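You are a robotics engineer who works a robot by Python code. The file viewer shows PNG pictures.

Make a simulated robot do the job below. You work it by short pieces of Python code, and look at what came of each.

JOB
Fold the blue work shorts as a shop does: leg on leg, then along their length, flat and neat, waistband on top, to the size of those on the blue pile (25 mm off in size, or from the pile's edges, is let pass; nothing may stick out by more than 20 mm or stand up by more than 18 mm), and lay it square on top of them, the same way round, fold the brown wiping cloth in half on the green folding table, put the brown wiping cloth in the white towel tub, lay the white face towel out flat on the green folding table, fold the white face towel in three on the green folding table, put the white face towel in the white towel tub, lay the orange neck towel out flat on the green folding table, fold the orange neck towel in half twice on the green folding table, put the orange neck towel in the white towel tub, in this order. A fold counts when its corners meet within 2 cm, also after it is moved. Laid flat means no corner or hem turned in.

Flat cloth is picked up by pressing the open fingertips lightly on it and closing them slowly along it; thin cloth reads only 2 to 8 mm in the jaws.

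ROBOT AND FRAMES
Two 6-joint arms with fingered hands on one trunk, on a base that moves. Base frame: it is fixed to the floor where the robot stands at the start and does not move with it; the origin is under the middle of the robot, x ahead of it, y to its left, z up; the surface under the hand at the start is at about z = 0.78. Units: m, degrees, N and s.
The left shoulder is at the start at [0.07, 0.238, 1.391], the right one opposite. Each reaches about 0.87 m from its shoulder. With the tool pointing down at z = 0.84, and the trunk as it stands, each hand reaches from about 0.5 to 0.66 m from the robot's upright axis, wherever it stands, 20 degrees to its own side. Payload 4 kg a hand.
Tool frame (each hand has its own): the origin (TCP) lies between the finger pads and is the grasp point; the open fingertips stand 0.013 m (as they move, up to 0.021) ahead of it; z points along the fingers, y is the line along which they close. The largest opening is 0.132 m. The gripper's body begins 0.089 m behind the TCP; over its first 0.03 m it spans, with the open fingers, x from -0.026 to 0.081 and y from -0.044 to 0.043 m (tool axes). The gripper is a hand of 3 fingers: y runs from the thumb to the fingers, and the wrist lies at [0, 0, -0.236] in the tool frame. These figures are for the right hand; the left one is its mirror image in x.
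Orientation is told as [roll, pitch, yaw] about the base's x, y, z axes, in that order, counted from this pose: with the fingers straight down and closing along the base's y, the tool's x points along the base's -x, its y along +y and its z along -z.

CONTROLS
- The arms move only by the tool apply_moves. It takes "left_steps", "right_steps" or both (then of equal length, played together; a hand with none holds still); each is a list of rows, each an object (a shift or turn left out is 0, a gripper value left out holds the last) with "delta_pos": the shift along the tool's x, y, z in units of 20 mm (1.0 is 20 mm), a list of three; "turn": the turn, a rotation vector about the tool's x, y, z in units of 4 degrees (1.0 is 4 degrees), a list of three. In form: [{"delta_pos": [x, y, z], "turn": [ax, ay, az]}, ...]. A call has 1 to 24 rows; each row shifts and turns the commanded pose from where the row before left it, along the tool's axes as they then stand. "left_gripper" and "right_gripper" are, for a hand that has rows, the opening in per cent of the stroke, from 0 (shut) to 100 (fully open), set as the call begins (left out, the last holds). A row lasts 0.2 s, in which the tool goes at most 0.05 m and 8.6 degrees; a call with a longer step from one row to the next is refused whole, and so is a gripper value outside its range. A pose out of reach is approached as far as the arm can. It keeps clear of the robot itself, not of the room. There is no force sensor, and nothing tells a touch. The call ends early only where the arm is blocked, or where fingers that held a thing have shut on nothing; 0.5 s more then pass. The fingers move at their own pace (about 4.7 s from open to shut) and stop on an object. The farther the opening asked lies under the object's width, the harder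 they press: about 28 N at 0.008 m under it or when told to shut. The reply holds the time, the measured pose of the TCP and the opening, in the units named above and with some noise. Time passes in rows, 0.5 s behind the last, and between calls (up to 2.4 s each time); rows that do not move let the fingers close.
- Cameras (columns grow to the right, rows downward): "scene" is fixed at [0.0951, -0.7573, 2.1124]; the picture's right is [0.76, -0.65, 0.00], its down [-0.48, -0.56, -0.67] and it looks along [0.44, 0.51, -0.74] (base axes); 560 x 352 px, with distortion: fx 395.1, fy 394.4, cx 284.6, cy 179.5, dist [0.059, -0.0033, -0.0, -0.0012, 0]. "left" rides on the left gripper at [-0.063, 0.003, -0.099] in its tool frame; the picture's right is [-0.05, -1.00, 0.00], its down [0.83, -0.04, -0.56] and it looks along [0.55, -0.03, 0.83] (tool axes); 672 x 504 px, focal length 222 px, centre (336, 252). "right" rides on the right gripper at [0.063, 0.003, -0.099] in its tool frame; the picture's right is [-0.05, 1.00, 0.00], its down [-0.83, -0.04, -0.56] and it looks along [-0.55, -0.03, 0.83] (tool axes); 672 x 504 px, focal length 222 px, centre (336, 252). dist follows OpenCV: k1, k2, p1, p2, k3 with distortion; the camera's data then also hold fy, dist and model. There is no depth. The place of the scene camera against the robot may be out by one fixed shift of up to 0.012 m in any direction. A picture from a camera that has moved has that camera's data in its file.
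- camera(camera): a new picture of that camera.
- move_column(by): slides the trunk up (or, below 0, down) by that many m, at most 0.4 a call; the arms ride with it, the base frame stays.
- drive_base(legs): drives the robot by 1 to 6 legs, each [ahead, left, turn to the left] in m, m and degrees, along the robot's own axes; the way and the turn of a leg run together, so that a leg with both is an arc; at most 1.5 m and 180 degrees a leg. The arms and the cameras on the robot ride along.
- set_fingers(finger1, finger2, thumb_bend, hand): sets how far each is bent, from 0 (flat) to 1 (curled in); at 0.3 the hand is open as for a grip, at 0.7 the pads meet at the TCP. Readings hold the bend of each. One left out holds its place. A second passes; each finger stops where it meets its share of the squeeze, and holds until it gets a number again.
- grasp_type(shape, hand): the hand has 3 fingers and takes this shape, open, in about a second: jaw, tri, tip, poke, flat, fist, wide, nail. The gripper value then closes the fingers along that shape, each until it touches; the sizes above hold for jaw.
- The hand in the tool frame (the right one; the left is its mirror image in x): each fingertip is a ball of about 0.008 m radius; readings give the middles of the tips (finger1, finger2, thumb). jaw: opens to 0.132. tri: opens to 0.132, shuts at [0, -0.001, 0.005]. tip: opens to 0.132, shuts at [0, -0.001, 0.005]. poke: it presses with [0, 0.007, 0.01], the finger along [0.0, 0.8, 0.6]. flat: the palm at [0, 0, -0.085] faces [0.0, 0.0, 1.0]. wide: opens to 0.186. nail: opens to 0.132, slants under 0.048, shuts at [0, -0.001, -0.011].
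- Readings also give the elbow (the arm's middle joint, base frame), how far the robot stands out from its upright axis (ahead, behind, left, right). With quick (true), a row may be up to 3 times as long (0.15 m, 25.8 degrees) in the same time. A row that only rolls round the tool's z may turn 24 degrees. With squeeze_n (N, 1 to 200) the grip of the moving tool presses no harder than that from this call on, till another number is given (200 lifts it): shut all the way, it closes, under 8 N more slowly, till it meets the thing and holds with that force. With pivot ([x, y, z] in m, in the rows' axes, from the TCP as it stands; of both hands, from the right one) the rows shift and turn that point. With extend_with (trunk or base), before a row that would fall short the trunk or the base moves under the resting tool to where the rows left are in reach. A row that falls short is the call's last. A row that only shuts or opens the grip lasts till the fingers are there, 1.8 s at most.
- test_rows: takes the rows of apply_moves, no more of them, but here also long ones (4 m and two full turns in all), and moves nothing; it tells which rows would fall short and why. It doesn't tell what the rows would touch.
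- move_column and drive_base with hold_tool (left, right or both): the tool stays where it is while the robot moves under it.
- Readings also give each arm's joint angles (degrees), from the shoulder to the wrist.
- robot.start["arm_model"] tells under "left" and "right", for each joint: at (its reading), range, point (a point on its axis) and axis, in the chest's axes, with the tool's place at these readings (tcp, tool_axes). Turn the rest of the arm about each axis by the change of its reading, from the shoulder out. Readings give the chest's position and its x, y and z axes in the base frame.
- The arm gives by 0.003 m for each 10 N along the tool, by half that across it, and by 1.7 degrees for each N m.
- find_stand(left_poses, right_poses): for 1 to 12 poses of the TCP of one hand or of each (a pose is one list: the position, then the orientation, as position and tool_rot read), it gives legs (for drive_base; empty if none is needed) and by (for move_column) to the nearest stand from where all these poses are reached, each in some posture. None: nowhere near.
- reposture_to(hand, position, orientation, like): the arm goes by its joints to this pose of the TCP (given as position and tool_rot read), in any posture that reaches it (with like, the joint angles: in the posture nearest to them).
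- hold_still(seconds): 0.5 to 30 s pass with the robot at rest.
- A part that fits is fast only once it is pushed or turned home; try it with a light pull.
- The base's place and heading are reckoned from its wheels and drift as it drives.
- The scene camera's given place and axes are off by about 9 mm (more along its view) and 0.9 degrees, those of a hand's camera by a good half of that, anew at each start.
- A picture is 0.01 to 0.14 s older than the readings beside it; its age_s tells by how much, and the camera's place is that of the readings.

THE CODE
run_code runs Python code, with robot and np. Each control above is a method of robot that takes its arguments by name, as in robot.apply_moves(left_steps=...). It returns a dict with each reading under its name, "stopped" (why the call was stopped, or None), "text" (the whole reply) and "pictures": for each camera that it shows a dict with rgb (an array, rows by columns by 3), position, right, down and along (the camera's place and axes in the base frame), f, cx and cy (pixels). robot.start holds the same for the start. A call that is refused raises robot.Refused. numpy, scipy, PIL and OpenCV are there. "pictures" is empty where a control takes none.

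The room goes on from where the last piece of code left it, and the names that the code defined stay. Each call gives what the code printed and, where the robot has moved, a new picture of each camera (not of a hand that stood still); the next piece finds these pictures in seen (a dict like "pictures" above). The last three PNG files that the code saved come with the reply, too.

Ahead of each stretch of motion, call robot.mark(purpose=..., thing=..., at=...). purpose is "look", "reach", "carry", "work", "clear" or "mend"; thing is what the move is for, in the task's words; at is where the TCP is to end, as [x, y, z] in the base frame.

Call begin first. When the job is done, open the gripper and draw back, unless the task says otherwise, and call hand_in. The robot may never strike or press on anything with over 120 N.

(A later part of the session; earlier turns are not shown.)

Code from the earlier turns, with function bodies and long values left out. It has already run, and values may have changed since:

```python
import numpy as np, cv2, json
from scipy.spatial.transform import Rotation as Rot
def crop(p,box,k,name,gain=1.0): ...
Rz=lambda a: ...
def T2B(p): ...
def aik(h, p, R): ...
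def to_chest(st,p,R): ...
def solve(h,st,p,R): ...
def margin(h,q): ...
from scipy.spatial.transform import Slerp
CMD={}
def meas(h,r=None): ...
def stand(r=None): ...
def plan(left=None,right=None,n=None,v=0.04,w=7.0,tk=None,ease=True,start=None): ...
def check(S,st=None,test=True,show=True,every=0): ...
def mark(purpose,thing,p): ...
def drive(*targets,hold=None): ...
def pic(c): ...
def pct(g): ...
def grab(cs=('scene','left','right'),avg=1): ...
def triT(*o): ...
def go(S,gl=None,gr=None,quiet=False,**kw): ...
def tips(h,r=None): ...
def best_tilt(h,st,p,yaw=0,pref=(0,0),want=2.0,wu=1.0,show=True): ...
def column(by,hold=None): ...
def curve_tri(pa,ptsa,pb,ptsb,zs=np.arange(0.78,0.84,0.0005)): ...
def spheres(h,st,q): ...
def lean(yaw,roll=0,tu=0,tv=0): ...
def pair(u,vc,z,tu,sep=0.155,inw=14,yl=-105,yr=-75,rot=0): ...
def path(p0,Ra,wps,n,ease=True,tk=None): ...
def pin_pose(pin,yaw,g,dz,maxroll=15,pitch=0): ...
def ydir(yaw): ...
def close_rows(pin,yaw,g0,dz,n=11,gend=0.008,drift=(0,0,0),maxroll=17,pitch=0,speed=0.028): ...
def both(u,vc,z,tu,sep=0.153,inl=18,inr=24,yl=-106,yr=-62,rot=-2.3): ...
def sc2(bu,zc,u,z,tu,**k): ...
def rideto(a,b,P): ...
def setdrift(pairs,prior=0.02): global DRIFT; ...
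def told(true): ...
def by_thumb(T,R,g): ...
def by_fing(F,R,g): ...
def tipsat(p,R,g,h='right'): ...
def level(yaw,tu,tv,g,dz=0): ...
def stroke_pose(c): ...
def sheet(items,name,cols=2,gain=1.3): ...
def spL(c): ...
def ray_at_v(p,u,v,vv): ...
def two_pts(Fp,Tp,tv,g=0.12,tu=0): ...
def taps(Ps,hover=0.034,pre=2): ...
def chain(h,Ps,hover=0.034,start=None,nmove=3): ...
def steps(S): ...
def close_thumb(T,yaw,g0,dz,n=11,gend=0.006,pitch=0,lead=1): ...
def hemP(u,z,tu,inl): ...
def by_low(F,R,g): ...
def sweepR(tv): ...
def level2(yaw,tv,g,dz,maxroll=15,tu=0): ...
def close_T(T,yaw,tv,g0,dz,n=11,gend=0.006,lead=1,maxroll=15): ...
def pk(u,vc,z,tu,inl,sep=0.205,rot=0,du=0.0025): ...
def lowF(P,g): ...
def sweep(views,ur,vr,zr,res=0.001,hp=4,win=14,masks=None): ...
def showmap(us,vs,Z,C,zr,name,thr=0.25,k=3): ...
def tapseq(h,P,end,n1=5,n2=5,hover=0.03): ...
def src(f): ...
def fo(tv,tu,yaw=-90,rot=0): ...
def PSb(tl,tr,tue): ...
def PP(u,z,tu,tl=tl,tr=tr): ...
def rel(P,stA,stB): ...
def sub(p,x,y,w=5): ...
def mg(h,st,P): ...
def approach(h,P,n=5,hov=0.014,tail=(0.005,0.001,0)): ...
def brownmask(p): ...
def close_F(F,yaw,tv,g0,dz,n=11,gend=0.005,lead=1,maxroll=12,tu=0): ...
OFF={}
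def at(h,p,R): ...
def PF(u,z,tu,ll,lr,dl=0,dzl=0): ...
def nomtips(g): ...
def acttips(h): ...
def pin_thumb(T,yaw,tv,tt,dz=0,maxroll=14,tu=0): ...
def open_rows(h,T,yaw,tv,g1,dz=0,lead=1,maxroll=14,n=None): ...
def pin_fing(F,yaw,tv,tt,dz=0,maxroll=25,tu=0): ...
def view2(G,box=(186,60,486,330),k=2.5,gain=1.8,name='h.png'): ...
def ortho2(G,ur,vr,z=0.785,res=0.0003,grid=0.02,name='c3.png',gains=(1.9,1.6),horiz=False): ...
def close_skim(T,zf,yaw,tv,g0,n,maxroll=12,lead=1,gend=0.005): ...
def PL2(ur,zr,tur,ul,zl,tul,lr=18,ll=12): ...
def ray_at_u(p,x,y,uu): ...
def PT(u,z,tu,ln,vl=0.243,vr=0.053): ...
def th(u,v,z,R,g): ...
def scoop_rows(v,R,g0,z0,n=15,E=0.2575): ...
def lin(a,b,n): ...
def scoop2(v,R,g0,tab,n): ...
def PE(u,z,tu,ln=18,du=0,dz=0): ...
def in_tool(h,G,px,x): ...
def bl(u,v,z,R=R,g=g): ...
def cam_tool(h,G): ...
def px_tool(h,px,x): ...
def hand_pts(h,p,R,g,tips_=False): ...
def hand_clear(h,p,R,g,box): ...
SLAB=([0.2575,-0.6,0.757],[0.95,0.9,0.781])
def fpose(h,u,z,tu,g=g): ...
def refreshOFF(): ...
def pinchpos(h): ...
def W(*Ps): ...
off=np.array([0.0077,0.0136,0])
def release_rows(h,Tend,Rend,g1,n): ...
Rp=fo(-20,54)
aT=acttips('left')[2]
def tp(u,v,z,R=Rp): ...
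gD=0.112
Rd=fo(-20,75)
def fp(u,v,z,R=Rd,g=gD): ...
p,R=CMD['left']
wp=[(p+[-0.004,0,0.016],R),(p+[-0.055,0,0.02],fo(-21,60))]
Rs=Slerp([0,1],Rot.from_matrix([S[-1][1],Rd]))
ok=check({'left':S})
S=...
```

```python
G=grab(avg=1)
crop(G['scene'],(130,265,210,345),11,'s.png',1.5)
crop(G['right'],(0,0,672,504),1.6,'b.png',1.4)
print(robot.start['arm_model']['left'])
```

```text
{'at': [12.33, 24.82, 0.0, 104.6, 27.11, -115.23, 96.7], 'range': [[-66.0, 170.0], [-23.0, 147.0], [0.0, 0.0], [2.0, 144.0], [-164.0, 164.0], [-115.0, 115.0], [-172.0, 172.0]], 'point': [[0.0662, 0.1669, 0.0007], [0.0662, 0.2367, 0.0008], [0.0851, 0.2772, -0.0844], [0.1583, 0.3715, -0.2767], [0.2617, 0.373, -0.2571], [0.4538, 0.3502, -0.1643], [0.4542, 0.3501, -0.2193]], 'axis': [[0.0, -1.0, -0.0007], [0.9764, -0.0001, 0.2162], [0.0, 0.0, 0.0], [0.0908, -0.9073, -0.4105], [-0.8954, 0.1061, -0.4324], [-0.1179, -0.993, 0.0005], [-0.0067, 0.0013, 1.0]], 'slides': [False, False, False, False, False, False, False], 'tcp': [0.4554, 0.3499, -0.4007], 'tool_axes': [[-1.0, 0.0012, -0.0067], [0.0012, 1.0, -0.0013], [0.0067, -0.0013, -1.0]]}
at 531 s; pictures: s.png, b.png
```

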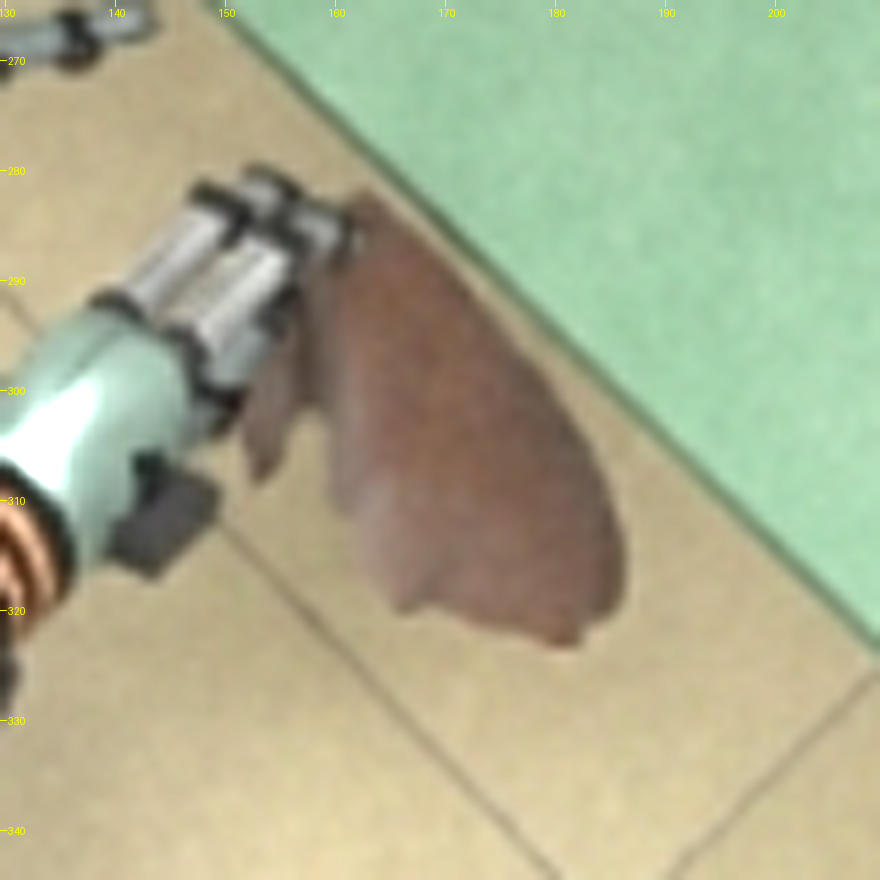

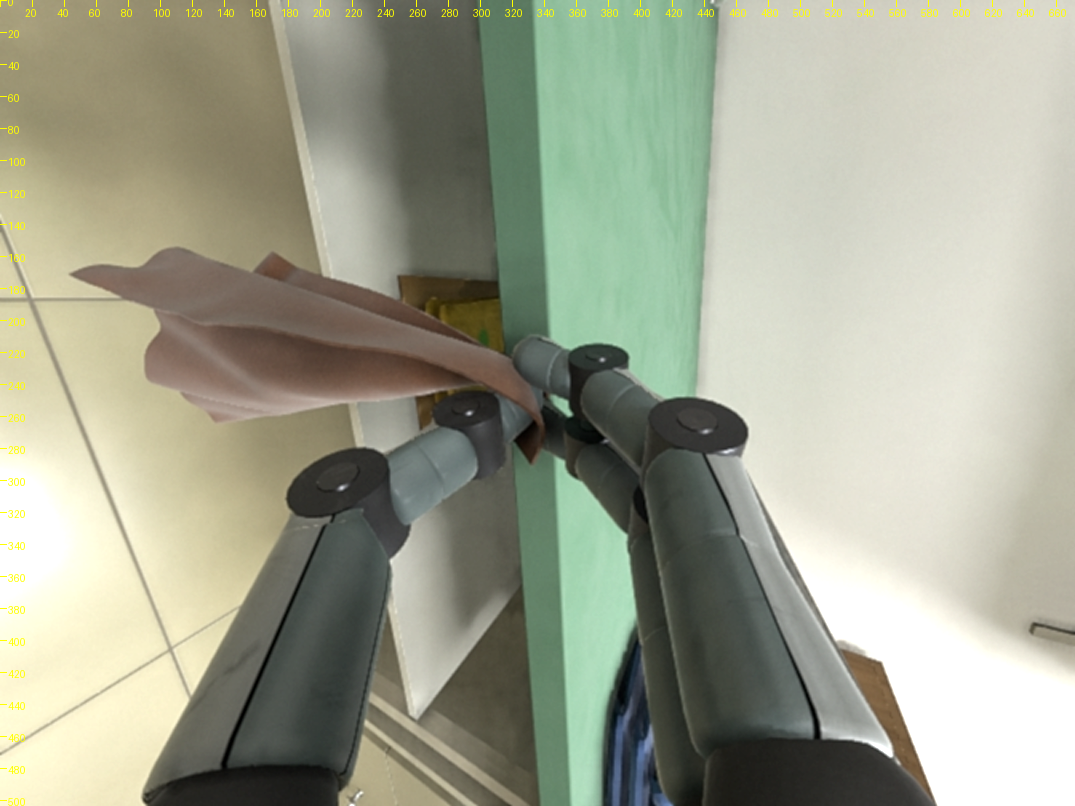

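```python
sc=dict(G['scene']); sc['position']=sc['position']+T2B(off)
c,e=triT((G['right'],43,171),(sc,152.7,308.8)); print(c,e,c-pinchpos('right'),np.linalg.norm(c-pinchpos('right')))
def Rzx(z,x):
    z=np.array(z,float); z/=np.linalg.norm(z); x=np.array(x,float); x-=z*(x@z); x/=np.linalg.norm(x); return np.array([x,np.cross(z,x),z]).T
def shake(az,down,h='left',roll=0):
    """tool points along azimuth az (from +u toward +v), pitched down; camera on top"""
    a,d=np.radians([az,down]); z=[np.cos(a)*np.cos(d),np.sin(a)*np.cos(d),-np.sin(d)]
    return Rzx(z,[0,0,-1] if h=='left' else [0,0,1])@Rz(roll)
st=stand()
for pr in([0.22,0.04,1.15],[0.24,0.04,1.18],[0.26,0.06,1.18]):
    PR=at('right',pr,fo(19,62)); cc=np.array(pr)+c-pinchpos('right')
    print(pr,mg('right',st,PR),cc.round(3))
    for az in(-15,-30,-45,-60):
        R=shake(az,20)
        print('   ',az,mg('left',st,(cc,R)),mg('left',st,(cc-0.08*R[:,2],R)),None if solve('left',st,cc,R) is None else solve('left',st,cc,R).round(0))
```

```text
[0.1805 0.0875 0.5831] [0.0053 0.0053] [-0.0472  0.0558 -0.2047] 0.2173558602844653
[0.22, 0.04, 1.15] ([15.0, 61.0, 22.0], 0.304) [0.173 0.096 0.945]
    -15 ([-30.0, 48.0, 51.0], 0.201) ([-54.0, 30.0, 50.0], 0.127) [ 36. -45.  96. -26. -64.  72.]
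    -30 ([-17.0, 47.0, 41.0], 0.229) ([-22.0, 30.0, 28.0], 0.179) [ 40. -32.  97.  -1. -74.  65.]
    -45 ([-4.0, 53.0, 36.0], 0.245) ([1.0, 37.0, 24.0], 0.23) [ 46. -21.  91.  22. -79.  60.]
    -60 ([6.0, 64.0, 33.0], 0.225) ([15.0, 52.0, 25.0], 0.269) [ 52. -12.  80.  43. -82.  51.]
[0.24, 0.04, 1.18] ([16.0, 50.0, 26.0], 0.326) [0.193 0.096 0.975]
    -15 ([-23.0, 53.0, 48.0], 0.226) ([-39.0, 36.0, 42.0], 0.158) [ 45. -40.  91. -24. -67.  78.]
    -30 ([-11.0, 53.0, 41.0], 0.252) ([-15.0, 35.0, 27.0], 0.204) [ 48. -29.  91.   1. -74.  69.]
    -45 ([-0.0, 59.0, 37.0], 0.257) ([5.0, 43.0, 25.0], 0.251) [ 52. -19.  85.  24. -78.  62.]
    -60 ([9.0, 59.0, 34.0], 0.241) ([16.0, 58.0, 26.0], 0.283) [ 59. -11.  73.  44. -81.  52.]
[0.26, 0.06, 1.18] ([14.0, 41.0, 31.0], 0.339) [0.213 0.116 0.975]
    -15 ([-16.0, 56.0, 47.0], 0.247) ([-28.0, 38.0, 38.0], 0.184) [ 48. -34.  88. -19. -68.  80.]
    -30 ([-6.0, 57.0, 42.0], 0.26) ([-7.0, 39.0, 28.0], 0.224) [ 51. -24.  87.   6. -73.  70.]
    -45 ([5.0, 63.0, 39.0], 0.247) ([10.0, 47.0, 27.0], 0.27) [ 55. -15.  81.  28. -76.  61.]
    -60 ([12.0, 53.0, 36.0], 0.232) ([20.0, 64.0, 28.0], 0.273) [ 62.  -8.  67.  48. -79.  49.]
at 531 s; pictures: none, as the robot has not moved
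```

```python
pr=np.array([0.25,0.09,1.16]); cc=pr+c-pinchpos('right')
PR=at('right',pr,fo(24,62))
Rl=shake(-50,15); PLv=(cc-0.10*Rl[:,2],Rl)
p,R=CMD['left']
Rm=Slerp([0,1],Rot.from_matrix([R,Rl]))
S=plan(left=[(p+[-0.012,0.003,0.012],R),(p+[-0.062,0.02,0.022],Rm(0.12).as_matrix()),(np.array([0.17,0.25,0.84]),Rm(0.55).as_matrix()),PLv],
       right=[at('right',[0.215,0.033,0.87],fo(20,62)),at('right',[0.212,0.05,1.05],fo(22,62)),PR],v=0.03,w=7)
ok=check(S,every=4); print(steps(S),[round(hand_clear('left',*P,0.1,SLAB),3) for P in S['left']])
```

```text
0 left [0.264 0.23  0.74 ] [ 32.  -8.  72.  26. -34. -28.]
0 right [0.221 0.032 0.798] [ 33.  -9.  90.  12. -63. -10.]
4 left [0.21  0.248 0.752] [ 24.  -6.  89.  27. -46. -16.]
4 right [0.212 0.032 0.86 ] [ 38.  -9.  95.  11. -72.  -7.]
8 left [0.179 0.25  0.809] [ 27.  -1.  98.  34. -64.  11.]
8 right [0.209 0.036 0.957] [ 50.  -9.  95.  11. -83.  -3.]
12 left [0.157 0.245 0.886] [ 35.   4. 101.  45. -75.  37.]
12 right [0.208 0.05  1.059] [ 65. -10.  88.  12. -91.   1.]
16 left [0.144 0.229 0.952] [ 42.   4. 101.  51. -81.  57.]
16 right [0.231 0.075 1.132] [ 79. -10.  71.  13. -88.   3.]
19 left [0.141 0.22  0.981] [ 45.   4. 101.  53. -82.  65.]
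19 right [0.246 0.088 1.161] [ 87. -11.  61.  14. -84.   3.]
rows 20 tight: {'left j2': (4.788, 2), 'right j2': (4.647, 0)}
every row is in reach
{'left': (np.float64(0.021), np.float64(6.7)), 'right': (np.float64(0.027), np.float64(0.4))} [0.008, 0.013, 0.016, 0.024, 0.033, 0.041, 0.051, 0.063, 0.076, 0.089, 0.102, 0.116, 0.129, 0.143, 0.155, 0.167, 0.178, 0.187, 0.194, 0.199]
at 531 s; pictures: scene
```

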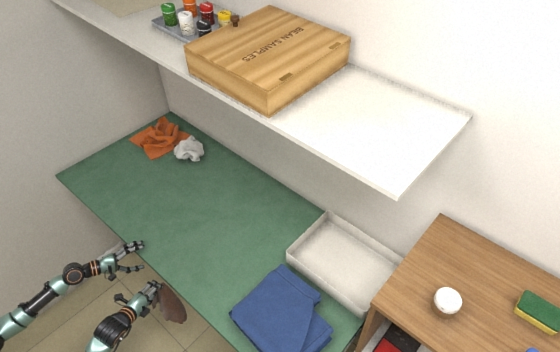

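```python
mark('mend','brown wiping cloth',S['left'][-1][0])
go(S,gl=pct(0.055))
```

```text
left at [0.1412 0.2209 0.9794] off cmd mm [ 0.5  1.1 -1.8] gap 0.055 bend [0.54, 0.53, 0.53] q [44.9, 4.0, 0.0, 101.6, 52.5, -82.1, 64.6]
right at [0.2478 0.0861 1.1606] off cmd mm [ 1.8 -2.2 -0.6] gap 0.0 bend [0.71, 0.71, 0.7] q [86.4, -10.3, 0.0, 62.0, 14.2, -84.8, 3.3]
stand [-0.523  0.134  0.4    1.001] clock 535.8 stopped None
at 536 s; pictures: scene, right, left
```

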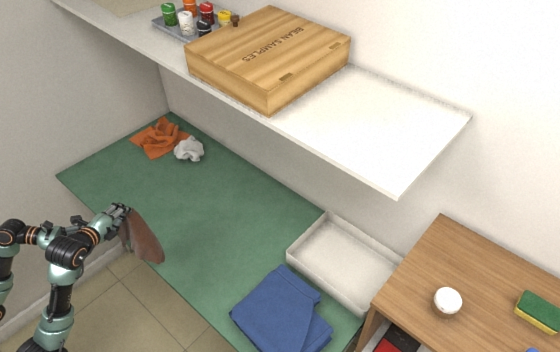

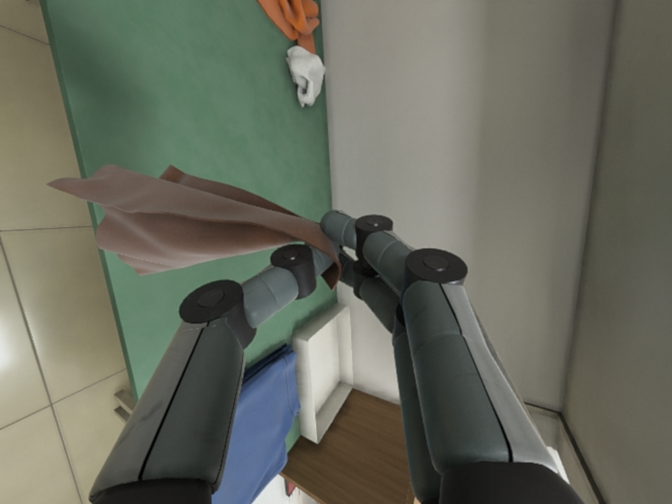

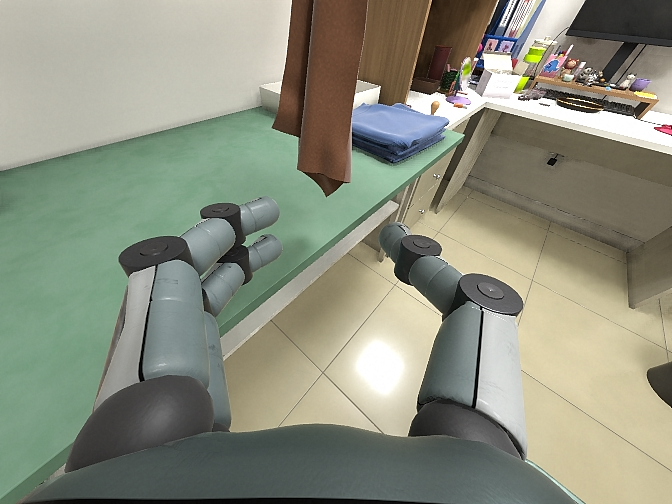

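```python
G=grab(avg=1)
crop(G['left'],(250,40,400,210),6,'a.png',1.7); crop(G['right'],(30,140,350,300),4,'b.png',1.7); crop(G['scene'],(100,195,180,275),10,'s.png',1.5)
```

```text
at 536 s; pictures: a.png, b.png, s.png
```

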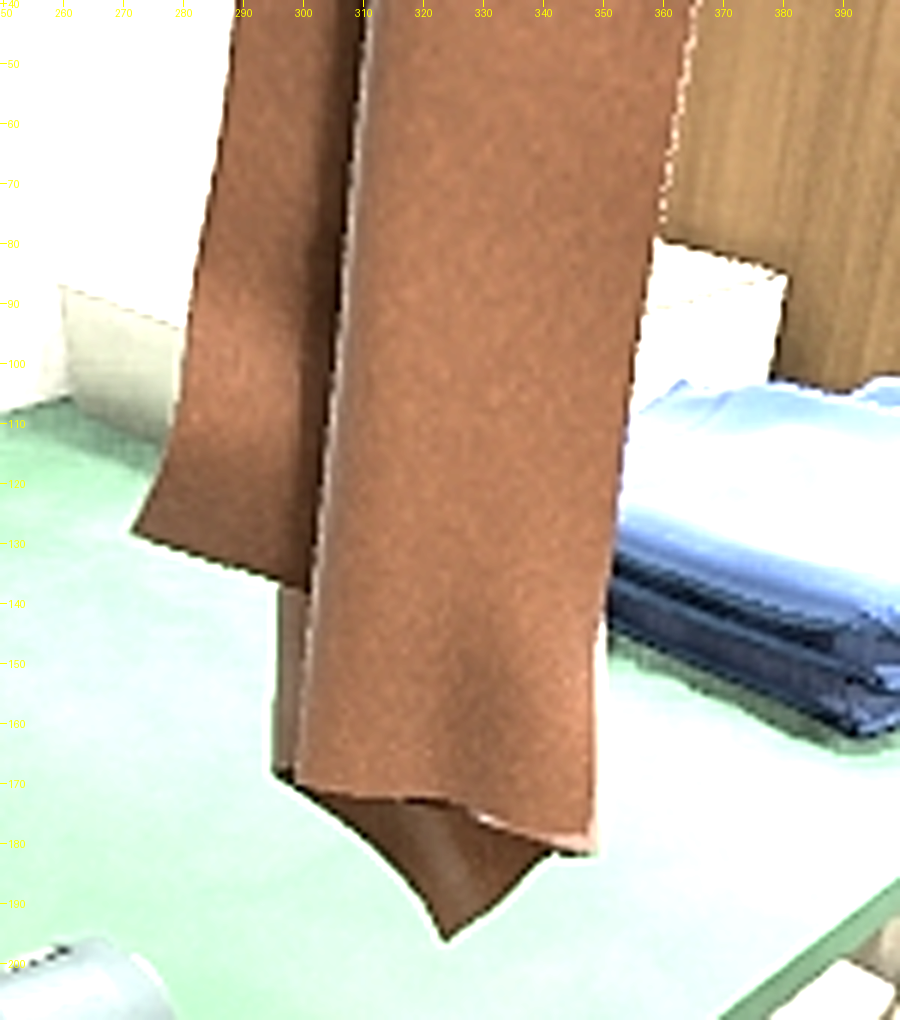

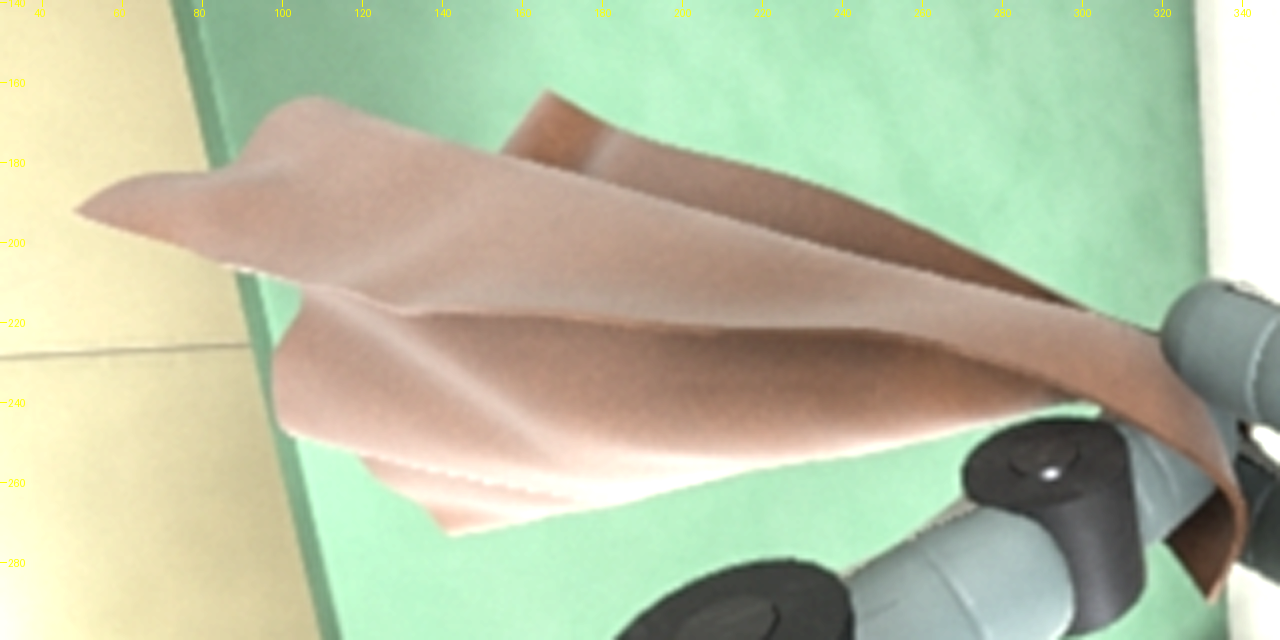

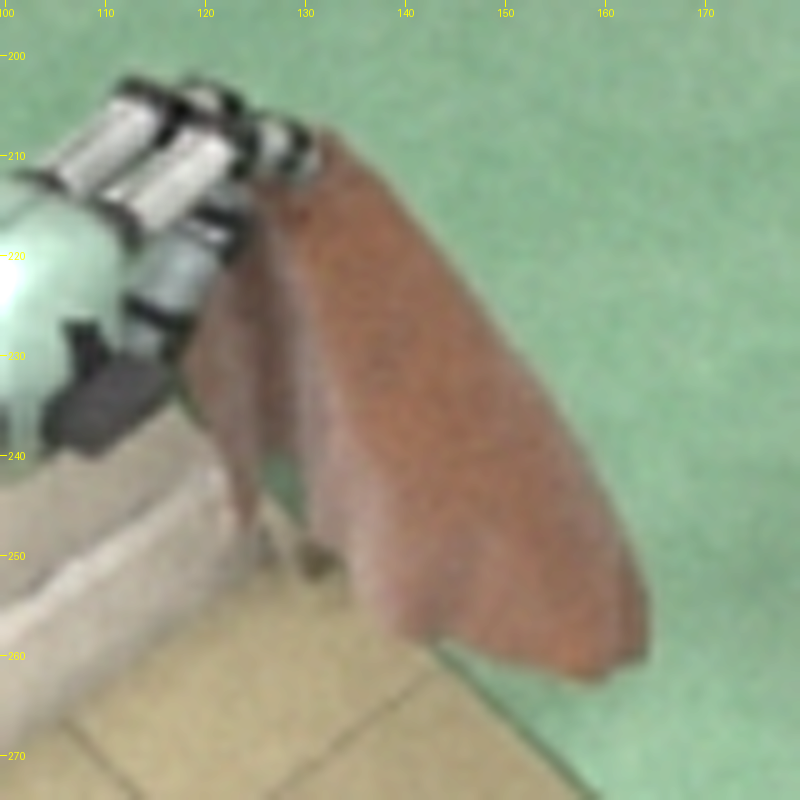

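```python
cL=triT((G['left'],348.5,181.5),(G['right'],48,192)); print('corner',cL)
print('bend',triT((G['left'],299.5,170),(G['right'],107,164)))
print('mid',triT((G['left'],322,173),(G['right'],86,182)))
print('other corner',triT((G['left'],271.5,128),(G['right'],167,162.5)))
hl=[(348.5,181.5),(349,150),(352,125),(355,100),(360,70),(365,40),(369,2)]
hr=[(60,195.5),(80,203),(100,209),(130,218),(160,217)]
print(curve_tri(G['right'],hr,G['left'],hl,np.arange(0.93,1.08,0.0005)))
```

```text
corner (array([0.1951, 0.1334, 0.9518]), array([0.0003, 0.0003]))
bend (array([0.2309, 0.1586, 0.9581]), array([0.0022, 0.0022]))
mid (array([0.217 , 0.1432, 0.9546]), array([0.0023, 0.0023]))
other corner (array([0.2625, 0.1602, 0.9857]), array([0.0014, 0.0014]))
[[0.1988 0.1302 0.9595 0.1449]
 [0.2049 0.1239 0.973  0.0483]
 [0.2085 0.1181 0.997  0.0668]
 [0.2112 0.1101 1.0355 0.063 ]
 [0.2158 0.1093 1.0635 6.5152]]
at 536 s; pictures: none, as the robot has not moved
```

```python
C0=cL[0]; ea=np.array([0.022,0.010,0.003]); ea/=np.linalg.norm(ea); eb=np.array([0.010,-0.0095,0.024]); eb/=np.linalg.norm(eb)
n_=-np.cross(ea,eb); n_/=np.linalg.norm(n_); print('n',n_.round(2))
g0=C0+0.012*ea+0.014*eb; print('pinch',g0.round(4))
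st=stand(); out=[]
for az in range(-70,-9,5):
    for dn in range(-60,31,10):
        a,d=np.radians([az,dn]); z=np.array([np.cos(a)*np.cos(d),np.sin(a)*np.cos(d),-np.sin(d)])
        y=n_-z*(n_@z); al=np.linalg.norm(y); y/=al; R=np.array([np.cross(y,z),y,z]).T
        S_=[q for q in aik('left',*to_chest(st,g0,R)) if q[1]<90 and q[4]<0]
        if not S_: continue
        q=S_[0]; m=margin('left',q)
        zi=z-n_*(n_@z); zi/=np.linalg.norm(zi)
        if m.min()>2: out.append((round(np.degrees(np.arccos(al))),az,dn,round(np.degrees(np.arccos(zi@ea))),q.round(0).tolist(),round(m.min())))
for o in sorted(out)[:25]: print(o)
```

```text
n [-0.42  0.77  0.48]
pinch [0.211  0.1335 0.9654]
(10, -45, -50, 71, [47.0, -14.0, 43.0, 145.0, -58.0, -122.0], 4)
(11, -60, -50, 81, [61.0, -10.0, 17.0, 144.0, -75.0, -127.0], 3)
(11, -55, -50, 78, [54.0, -11.0, 31.0, 143.0, -67.0, -123.0], 8)
(11, -50, -50, 74, [50.0, -12.0, 38.0, 144.0, -62.0, -122.0], 6)
(20, -45, -40, 68, [40.0, -13.0, 60.0, 127.0, -45.0, -104.0], 3)
(21, -70, -40, 89, [62.0, -7.0, 21.0, 131.0, -75.0, -120.0], 7)
(21, -65, -40, 85, [54.0, -8.0, 36.0, 130.0, -67.0, -114.0], 12)
(21, -60, -40, 81, [49.0, -9.0, 45.0, 129.0, -60.0, -110.0], 9)
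(21, -55, -40, 76, [46.0, -10.0, 51.0, 128.0, -55.0, -107.0], 7)
(21, -50, -40, 72, [43.0, -11.0, 56.0, 127.0, -50.0, -105.0], 5)
(29, -45, -30, 65, [37.0, -12.0, 71.0, 104.0, -39.0, -80.0], 3)
(30, -50, -30, 70, [40.0, -10.0, 67.0, 107.0, -44.0, -84.0], 5)
(31, -70, -30, 90, [55.0, -5.0, 40.0, 117.0, -67.0, -105.0], 14)
(31, -65, -30, 85, [50.0, -6.0, 50.0, 115.0, -60.0, -99.0], 12)
(31, -60, -30, 80, [46.0, -7.0, 57.0, 112.0, -54.0, -93.0], 10)
(31, -55, -30, 75, [43.0, -9.0, 63.0, 110.0, -49.0, -88.0], 8)
(39, -45, -20, 62, [37.0, -12.0, 79.0, 79.0, -40.0, -53.0], 3)
(40, -50, -20, 68, [40.0, -10.0, 75.0, 85.0, -44.0, -61.0], 6)
(41, -70, -20, 92, [54.0, -4.0, 50.0, 104.0, -65.0, -93.0], 16)
(41, -65, -20, 86, [50.0, -5.0, 58.0, 100.0, -59.0, -85.0], 14)
(41, -60, -20, 80, [46.0, -6.0, 65.0, 96.0, -54.0, -77.0], 11)
(41, -55, -20, 74, [43.0, -8.0, 70.0, 91.0, -49.0, -69.0], 9)
(48, -45, -10, 57, [39.0, -12.0, 84.0, 60.0, -46.0, -31.0], 4)
(50, -50, -10, 64, [41.0, -9.0, 80.0, 67.0, -50.0, -41.0], 7)
(51, -70, -10, 95, [55.0, -3.0, 55.0, 91.0, -67.0, -84.0], 17)
at 536 s; pictures: none, as the robot has not moved
```

```python
def Rn(az,dn,n_):
    a,d=np.radians([az,dn]); z=np.array([np.cos(a)*np.cos(d),np.sin(a)*np.cos(d),-np.sin(d)])
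    y=n_-z*(n_@z); y/=np.linalg.norm(y); return np.array([np.cross(y,z),y,z]).T
Rg=Rn(-47,-14,n_); print(Rg.round(2))
g0=C0+0.015*ea+0.016*eb
Pg=(g0-Rg@[0,0,0.005],Rg); Ppre=(Pg[0]-0.04*Rg[:,2],Rg)
S=plan(left=[Ppre],v=0.02,w=7.5)
ok=check(S,every=4); print(mg('left',stand(),Pg))
if ok:
    mark('mend','brown wiping cloth',Pg[0])
    go(S)
    G=grab(avg=1)
    crop(G['left'],(200,80,480,330),4,'a.png',1.6); crop(G['right'],(0,60,350,300),3,'b.png',1.6)
```

```text
[[ 0.75  0.07  0.66]
 [ 0.59  0.38 -0.71]
 [-0.31  0.92  0.24]]
0 left [0.142 0.218 0.98 ] [ 44.   3. 101.  52. -81.  62.]
4 left [0.154 0.203 0.974] [ 39.  -1. 103.  48. -70.  39.]
8 left [0.171 0.183 0.964] [ 34.  -5.  98.  54. -55.   0.]
12 left [0.183 0.168 0.957] [ 34.  -7.  90.  69. -47. -35.]
13 left [0.185 0.166 0.957] [ 34.  -7.  89.  71. -47. -40.]
rows 14 tight: {'left j2': (7.338, 12)}
every row is in reach
([5.0, 63.0, 70.0], 0.161)
left at [0.1854 0.1674 0.9546] off cmd mm [ 0.8  1.4 -2. ] gap 0.055 bend [0.53, 0.53, 0.53] q [33.4, -6.8, 0.0, 89.8, 71.0, -46.9, -39.4]
right at [0.2479 0.0858 1.1605] off cmd mm [ 1.9 -2.5 -0.7] gap 0.0 bend [0.71, 0.71, 0.7] q [86.4, -10.3, 0.0, 62.0, 14.2, -84.8, 3.3]
stand [-0.523  0.134  0.4    1.001] clock 539.3 stopped None
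at 539 s; pictures: scene, left, a.png, b.png
```

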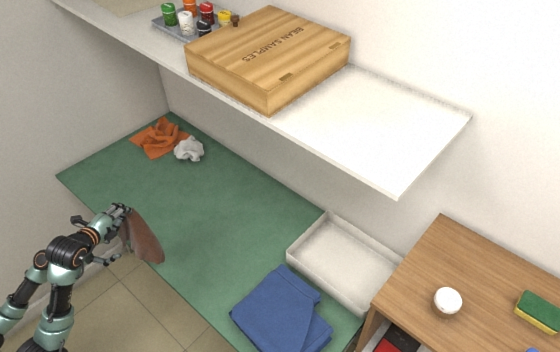

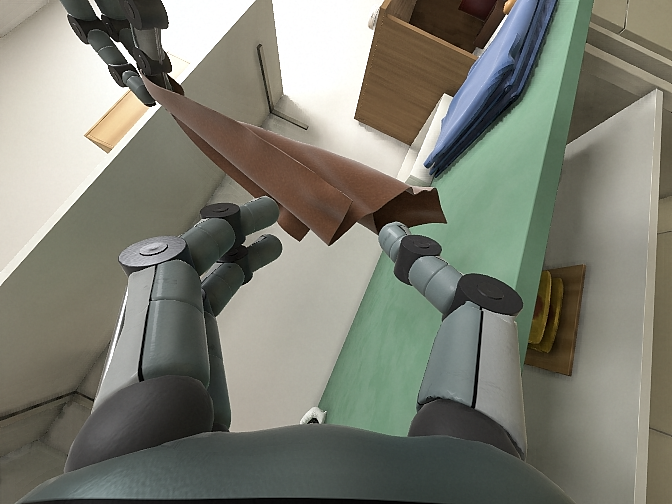

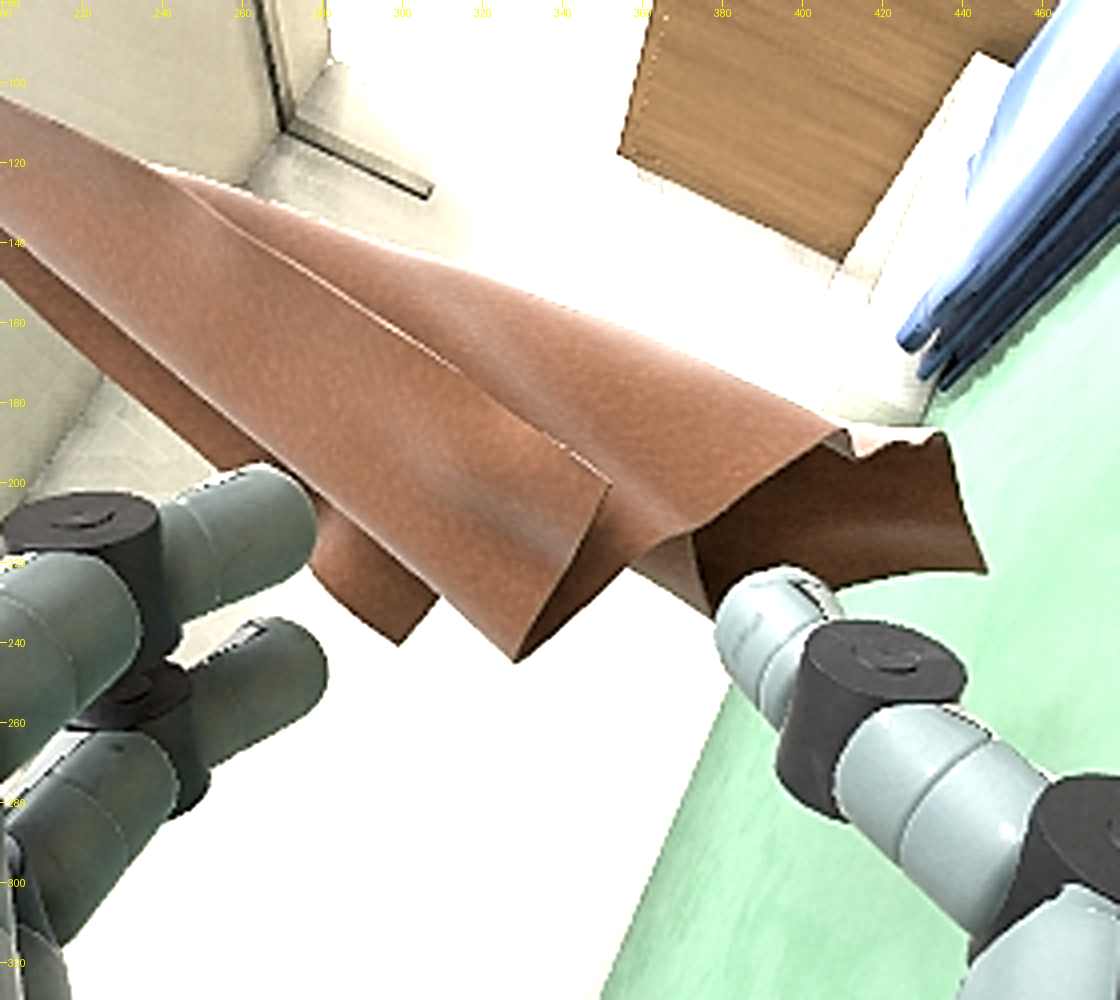

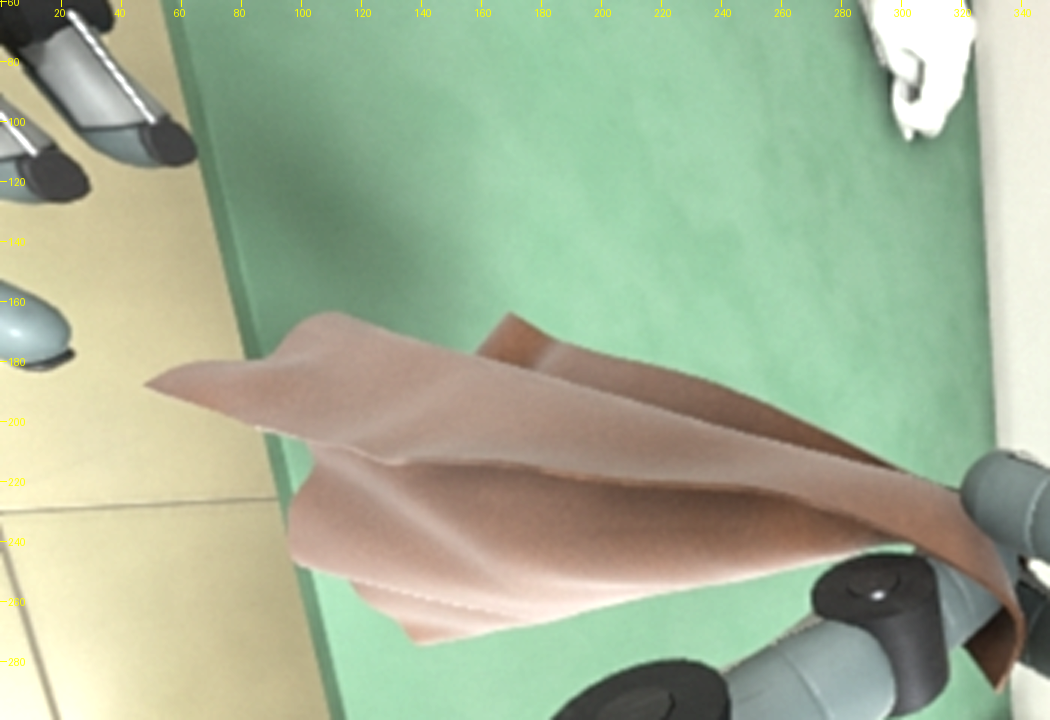

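```python
cL2=triT((G['left'],352,200.5),(G['right'],47.5,188)); print(cL2,triT((G['left'],328,245),(G['right'],109,163.5)))
p,R=meas('left'); print('corner in tool',(R.T@(cL2[0]-p)).round(4))
g0=cL2[0]+0.015*ea+0.016*eb
Pg=(g0-Rg@[0,0,0.004]+[0,-0.001,0.002],Rg)
S=plan(left=[Pg],n=5)['left']; S+=[Pg]*8
ok=check({'left':S})
go({'left':S[:2]},quiet=True)
go({'left':S[2:]+[Pg]},gl=0)
G=grab(avg=1)
crop(G['left'],(200,80,480,330),4,'a.png',1.6); crop(G['right'],(0,60,350,300),3,'b.png',1.6)
```

```text
(array([0.1954, 0.1362, 0.9524]), array([0.0004, 0.0004])) (array([0.2313, 0.1583, 0.9554]), array([0.0001, 0.0001]))
corner in tool [-0.0104 -0.0133  0.0282]
rows 13 tight: {'left j2': (5.65, 4)}
every row is in reach
left at [0.2128 0.1395 0.9675] off cmd mm [ 0.7  0.8 -1.7] gap 0.0 bend [0.7, 0.71, 0.7] q [39.1, -10.1, 0.0, 81.9, 69.4, -45.1, -41.8]
right at [0.2479 0.0856 1.1604] off cmd mm [ 1.9 -2.7 -0.8] gap 0.0 bend [0.71, 0.71, 0.7] q [86.3, -10.3, 0.0, 62.1, 14.2, -84.8, 3.3]
stand [-0.523  0.134  0.4    1.001] clock 543.0 stopped None
at 543 s; pictures: scene, left, a.png, b.png
```

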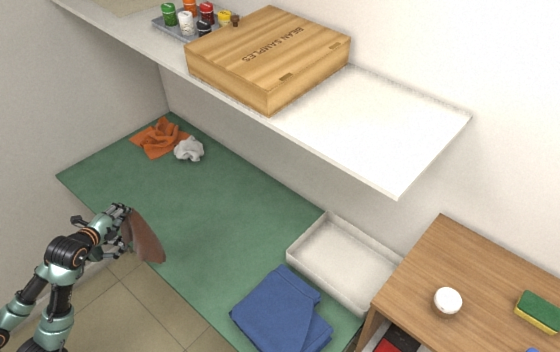

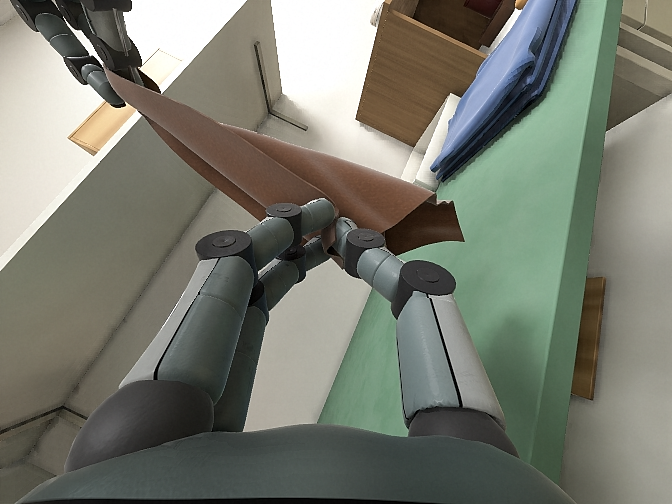

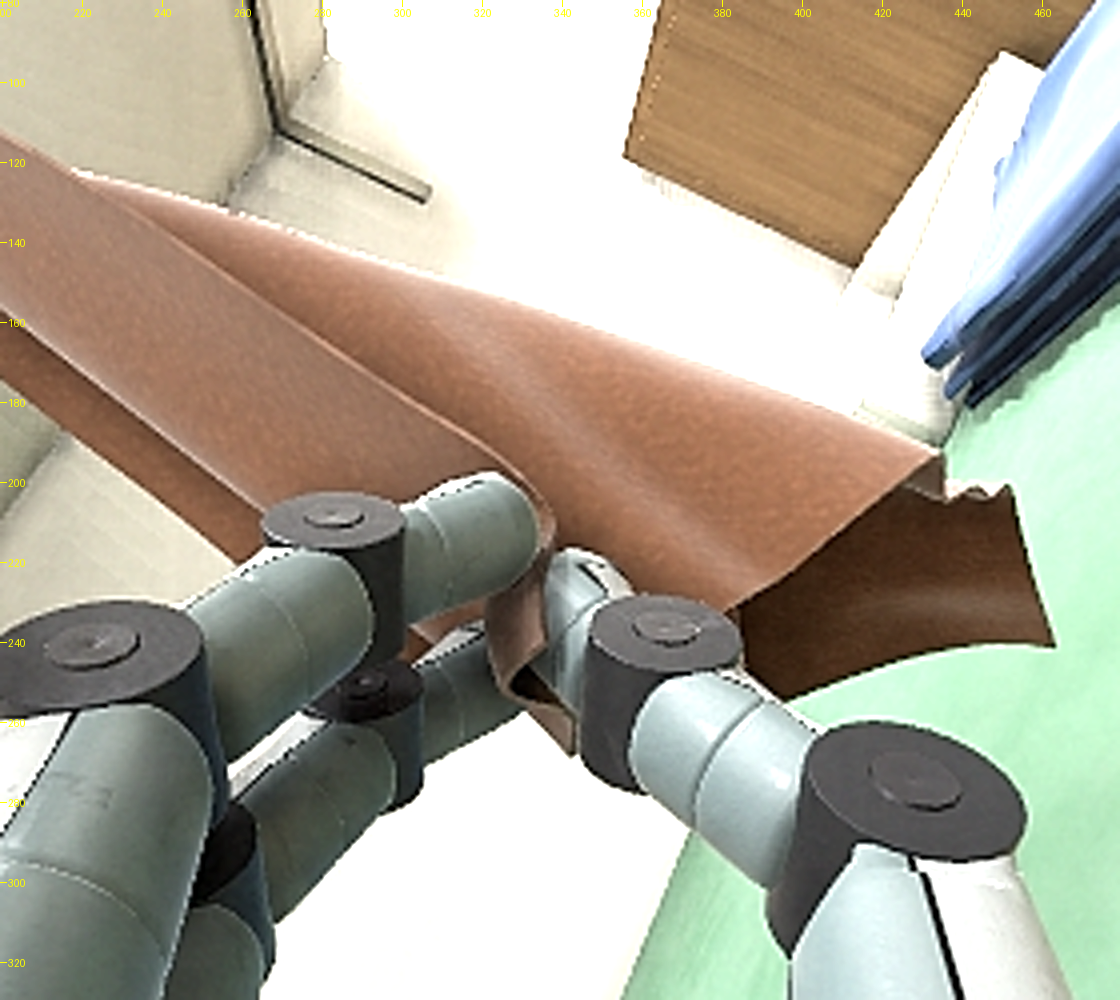

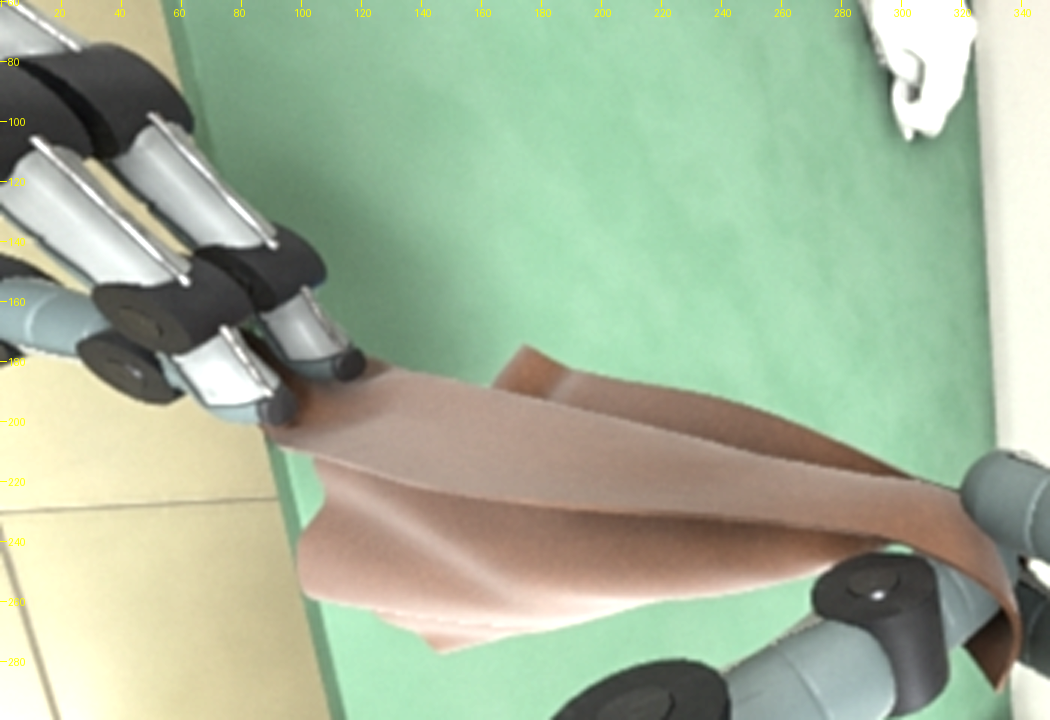

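```python
refreshOFF(); print(np.linalg.norm(pinchpos('left')-pinchpos('right')))
def PK(u,z,tu,ll,lr,vc=0.137,sep=0.198,du=0,dz=0): return {'left':at('left',[u+du,vc+sep/2,z+dz],fo(-ll,tu)),'right':at('right',[u,vc-sep/2,z],fo(lr,tu))}
def jm(st,P):
    o=[]
    for h in P:
        q=solve(h,st,*P[h])
        o.append(-99 if q is None else (margin(h,q)*[1,1,0.6,1,1,1]).min())
    return min(o)
for ln in(30,36,42,50):
  for tuf in(5,20):
    K=[PK(0.336,1.012,50,ln,ln),PK(0.252,0.905,42,ln,ln),PK(0.258,0.87,35,ln,ln),PK(0.323,0.795,tuf,ln,ln),PK(0.215,0.77,64,ln,ln),PK(0.245,0.78,64,ln,ln)]
    best=max((min(jm([bu,0.137,0,zc],P) for P in K),bu,zc) for bu in np.arange(-0.48,-0.24,0.02) for zc in np.arange(1.0,1.4,0.05))
    print(ln,tuf,np.round(best,2),[round(jm([best[1],0.137,0,best[2]],P)) for P in K])
```

```text
0.2002875432971307
30 5 [ 5.76 -0.38  1.15] [13, 7, 9, 6, 6, 6]
30 20 [ 6.55 -0.4   1.2 ] [13, 7, 9, 15, 7, 7]
36 5 [10.14 -0.32  1.1 ] [17, 11, 11, 12, 10, 10]
36 20 [10.18 -0.3   1.1 ] [16, 11, 11, 14, 10, 10]
42 5 [14.56 -0.36  1.05] [22, 18, 17, 15, 15, 15]
42 20 [15.04 -0.34  1.05] [20, 17, 15, 18, 16, 15]
50 5 [18.37 -0.3   1.15] [23, 19, 20, 20, 19, 18]
50 20 [19.52 -0.34  1.05] [24, 22, 21, 21, 20, 20]
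at 543 s; pictures: none, as the robot has not moved
```

```python
ll,lr=42,37
K=[PK(0.336,1.012,50,ll,lr),PK(0.252,0.905,42,ll,lr),PK(0.258,0.87,35,ll,lr),PK(0.323,0.795,8,ll,lr),PK(0.215,0.77,64,ll,lr),PK(0.245,0.78,64,ll,lr)]
for zc in(1.0,1.05,1.1):
    for bu in(-0.38,-0.36,-0.34,-0.32): print(zc,bu,[round(jm([bu,0.137,0,zc],P)) for P in K])
H=PK(0.165,1.05,50,ll,lr)
S=plan(**W(H),v=0.02,w=6)
ok=check(S,every=3)
print([round(float(np.linalg.norm(a[0]+a[1]@OFF['left']-b[0]-b[1]@OFF['right'])),3) for a,b in zip(S['left'],S['right'])])
```

```text
1.0 -0.38 [20, 12, 11, 13, 11, 11]
1.0 -0.36 [17, 10, 9, 9, 11, 11]
1.0 -0.34 [14, 8, 7, 6, 11, 11]
1.0 -0.32 [12, 6, 5, 3, 9, 11]
1.05 -0.38 [20, 16, 16, 17, 11, 11]
1.05 -0.36 [20, 15, 14, 14, 11, 11]
1.05 -0.34 [18, 13, 12, 11, 11, 11]
1.05 -0.32 [15, 11, 10, 8, 11, 11]
1.1 -0.38 [19, 14, 15, 13, 11, 11]
1.1 -0.36 [19, 14, 14, 19, 11, 11]
1.1 -0.34 [18, 13, 13, 16, 11, 11]
1.1 -0.32 [18, 12, 12, 13, 11, 11]
0 left [0.21  0.143 0.973] [ 40.  -9.  83.  66. -47. -37.]
0 right [0.242 0.086 1.156] [ 85. -10.  63.  15. -85.   3.]
3 left [0.196 0.171 0.996] [ 44.  -5.  90.  52. -61. -15.]
3 right [0.219 0.071 1.126] [ 79.  -8.  72.  20. -92.   4.]
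6 left [0.178 0.208 1.027] [ 55.   0.  91.  47. -82.   1.]
6 right [0.188 0.052 1.086] [ 72.  -4.  81.  29. -98.   6.]
9 left [0.164 0.235 1.05 ] [ 65.   3.  86.  46. -97.   7.]
9 right [0.166 0.038 1.057] [  67.    0.   87.   37. -101.    8.]
10 left [0.162 0.24  1.054] [ 67.   3.  84.  46. -99.   7.]
10 right [0.162 0.035 1.052] [  66.    1.   88.   38. -101.    9.]
rows 11 tight: {'left j2': (6.356, 0)}
every row is in reach
[0.192, 0.182, 0.171, 0.162, 0.156, 0.156, 0.161, 0.171, 0.182, 0.191, 0.198]
at 545 s; pictures: scene
```

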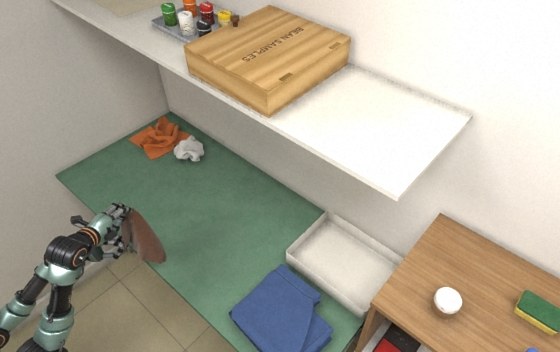

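```python
H=PK(0.19,1.045,50,ll,lr)
S=plan(**W(H),v=0.018,w=6)
ok=check(S)
mark('work','brown wiping cloth',S['right'][-1][0])
go(S,quiet=True)
mark('work','brown wiping cloth',S['right'][-1][0]+[0.138,0,0])
drive([-0.385,0.135,0.0])
G=grab(avg=1)
sheet([G['left']['rgb'],G['right']['rgb']],'h.png',gain=1.4)
crop(G['scene'],(110,170,230,290),7,'s.png',1.3)
print(pinchpos('left'),pinchpos('right'))
```

```text
rows 11 tight: {'left j2': (6.444, 0)}
every row is in reach
legs [[0.137, 0.001, -0.4]] took 2.0
left at [0.3227 0.2358 1.0478] off cmd mm [0. 0. 0.] gap 0.0 bend [0.72, 0.72, 0.7] q [68.8, 3.1, 0.0, 78.6, 45.6, -96.0, 4.1]
right at [0.321  0.0281 1.0459] off cmd mm [0. 0. 0.] gap 0.0 bend [0.71, 0.71, 0.7] q [68.3, 1.6, 0.0, 82.1, 38.8, -98.3, 6.5]
stand [-0.388  0.135  0.1    1.001] clock 550.5 stopped None
[0.3255 0.2321 1.0441] [0.3243 0.0308 1.0442]
at 551 s; pictures: scene, right, left, h.png, s.png
```

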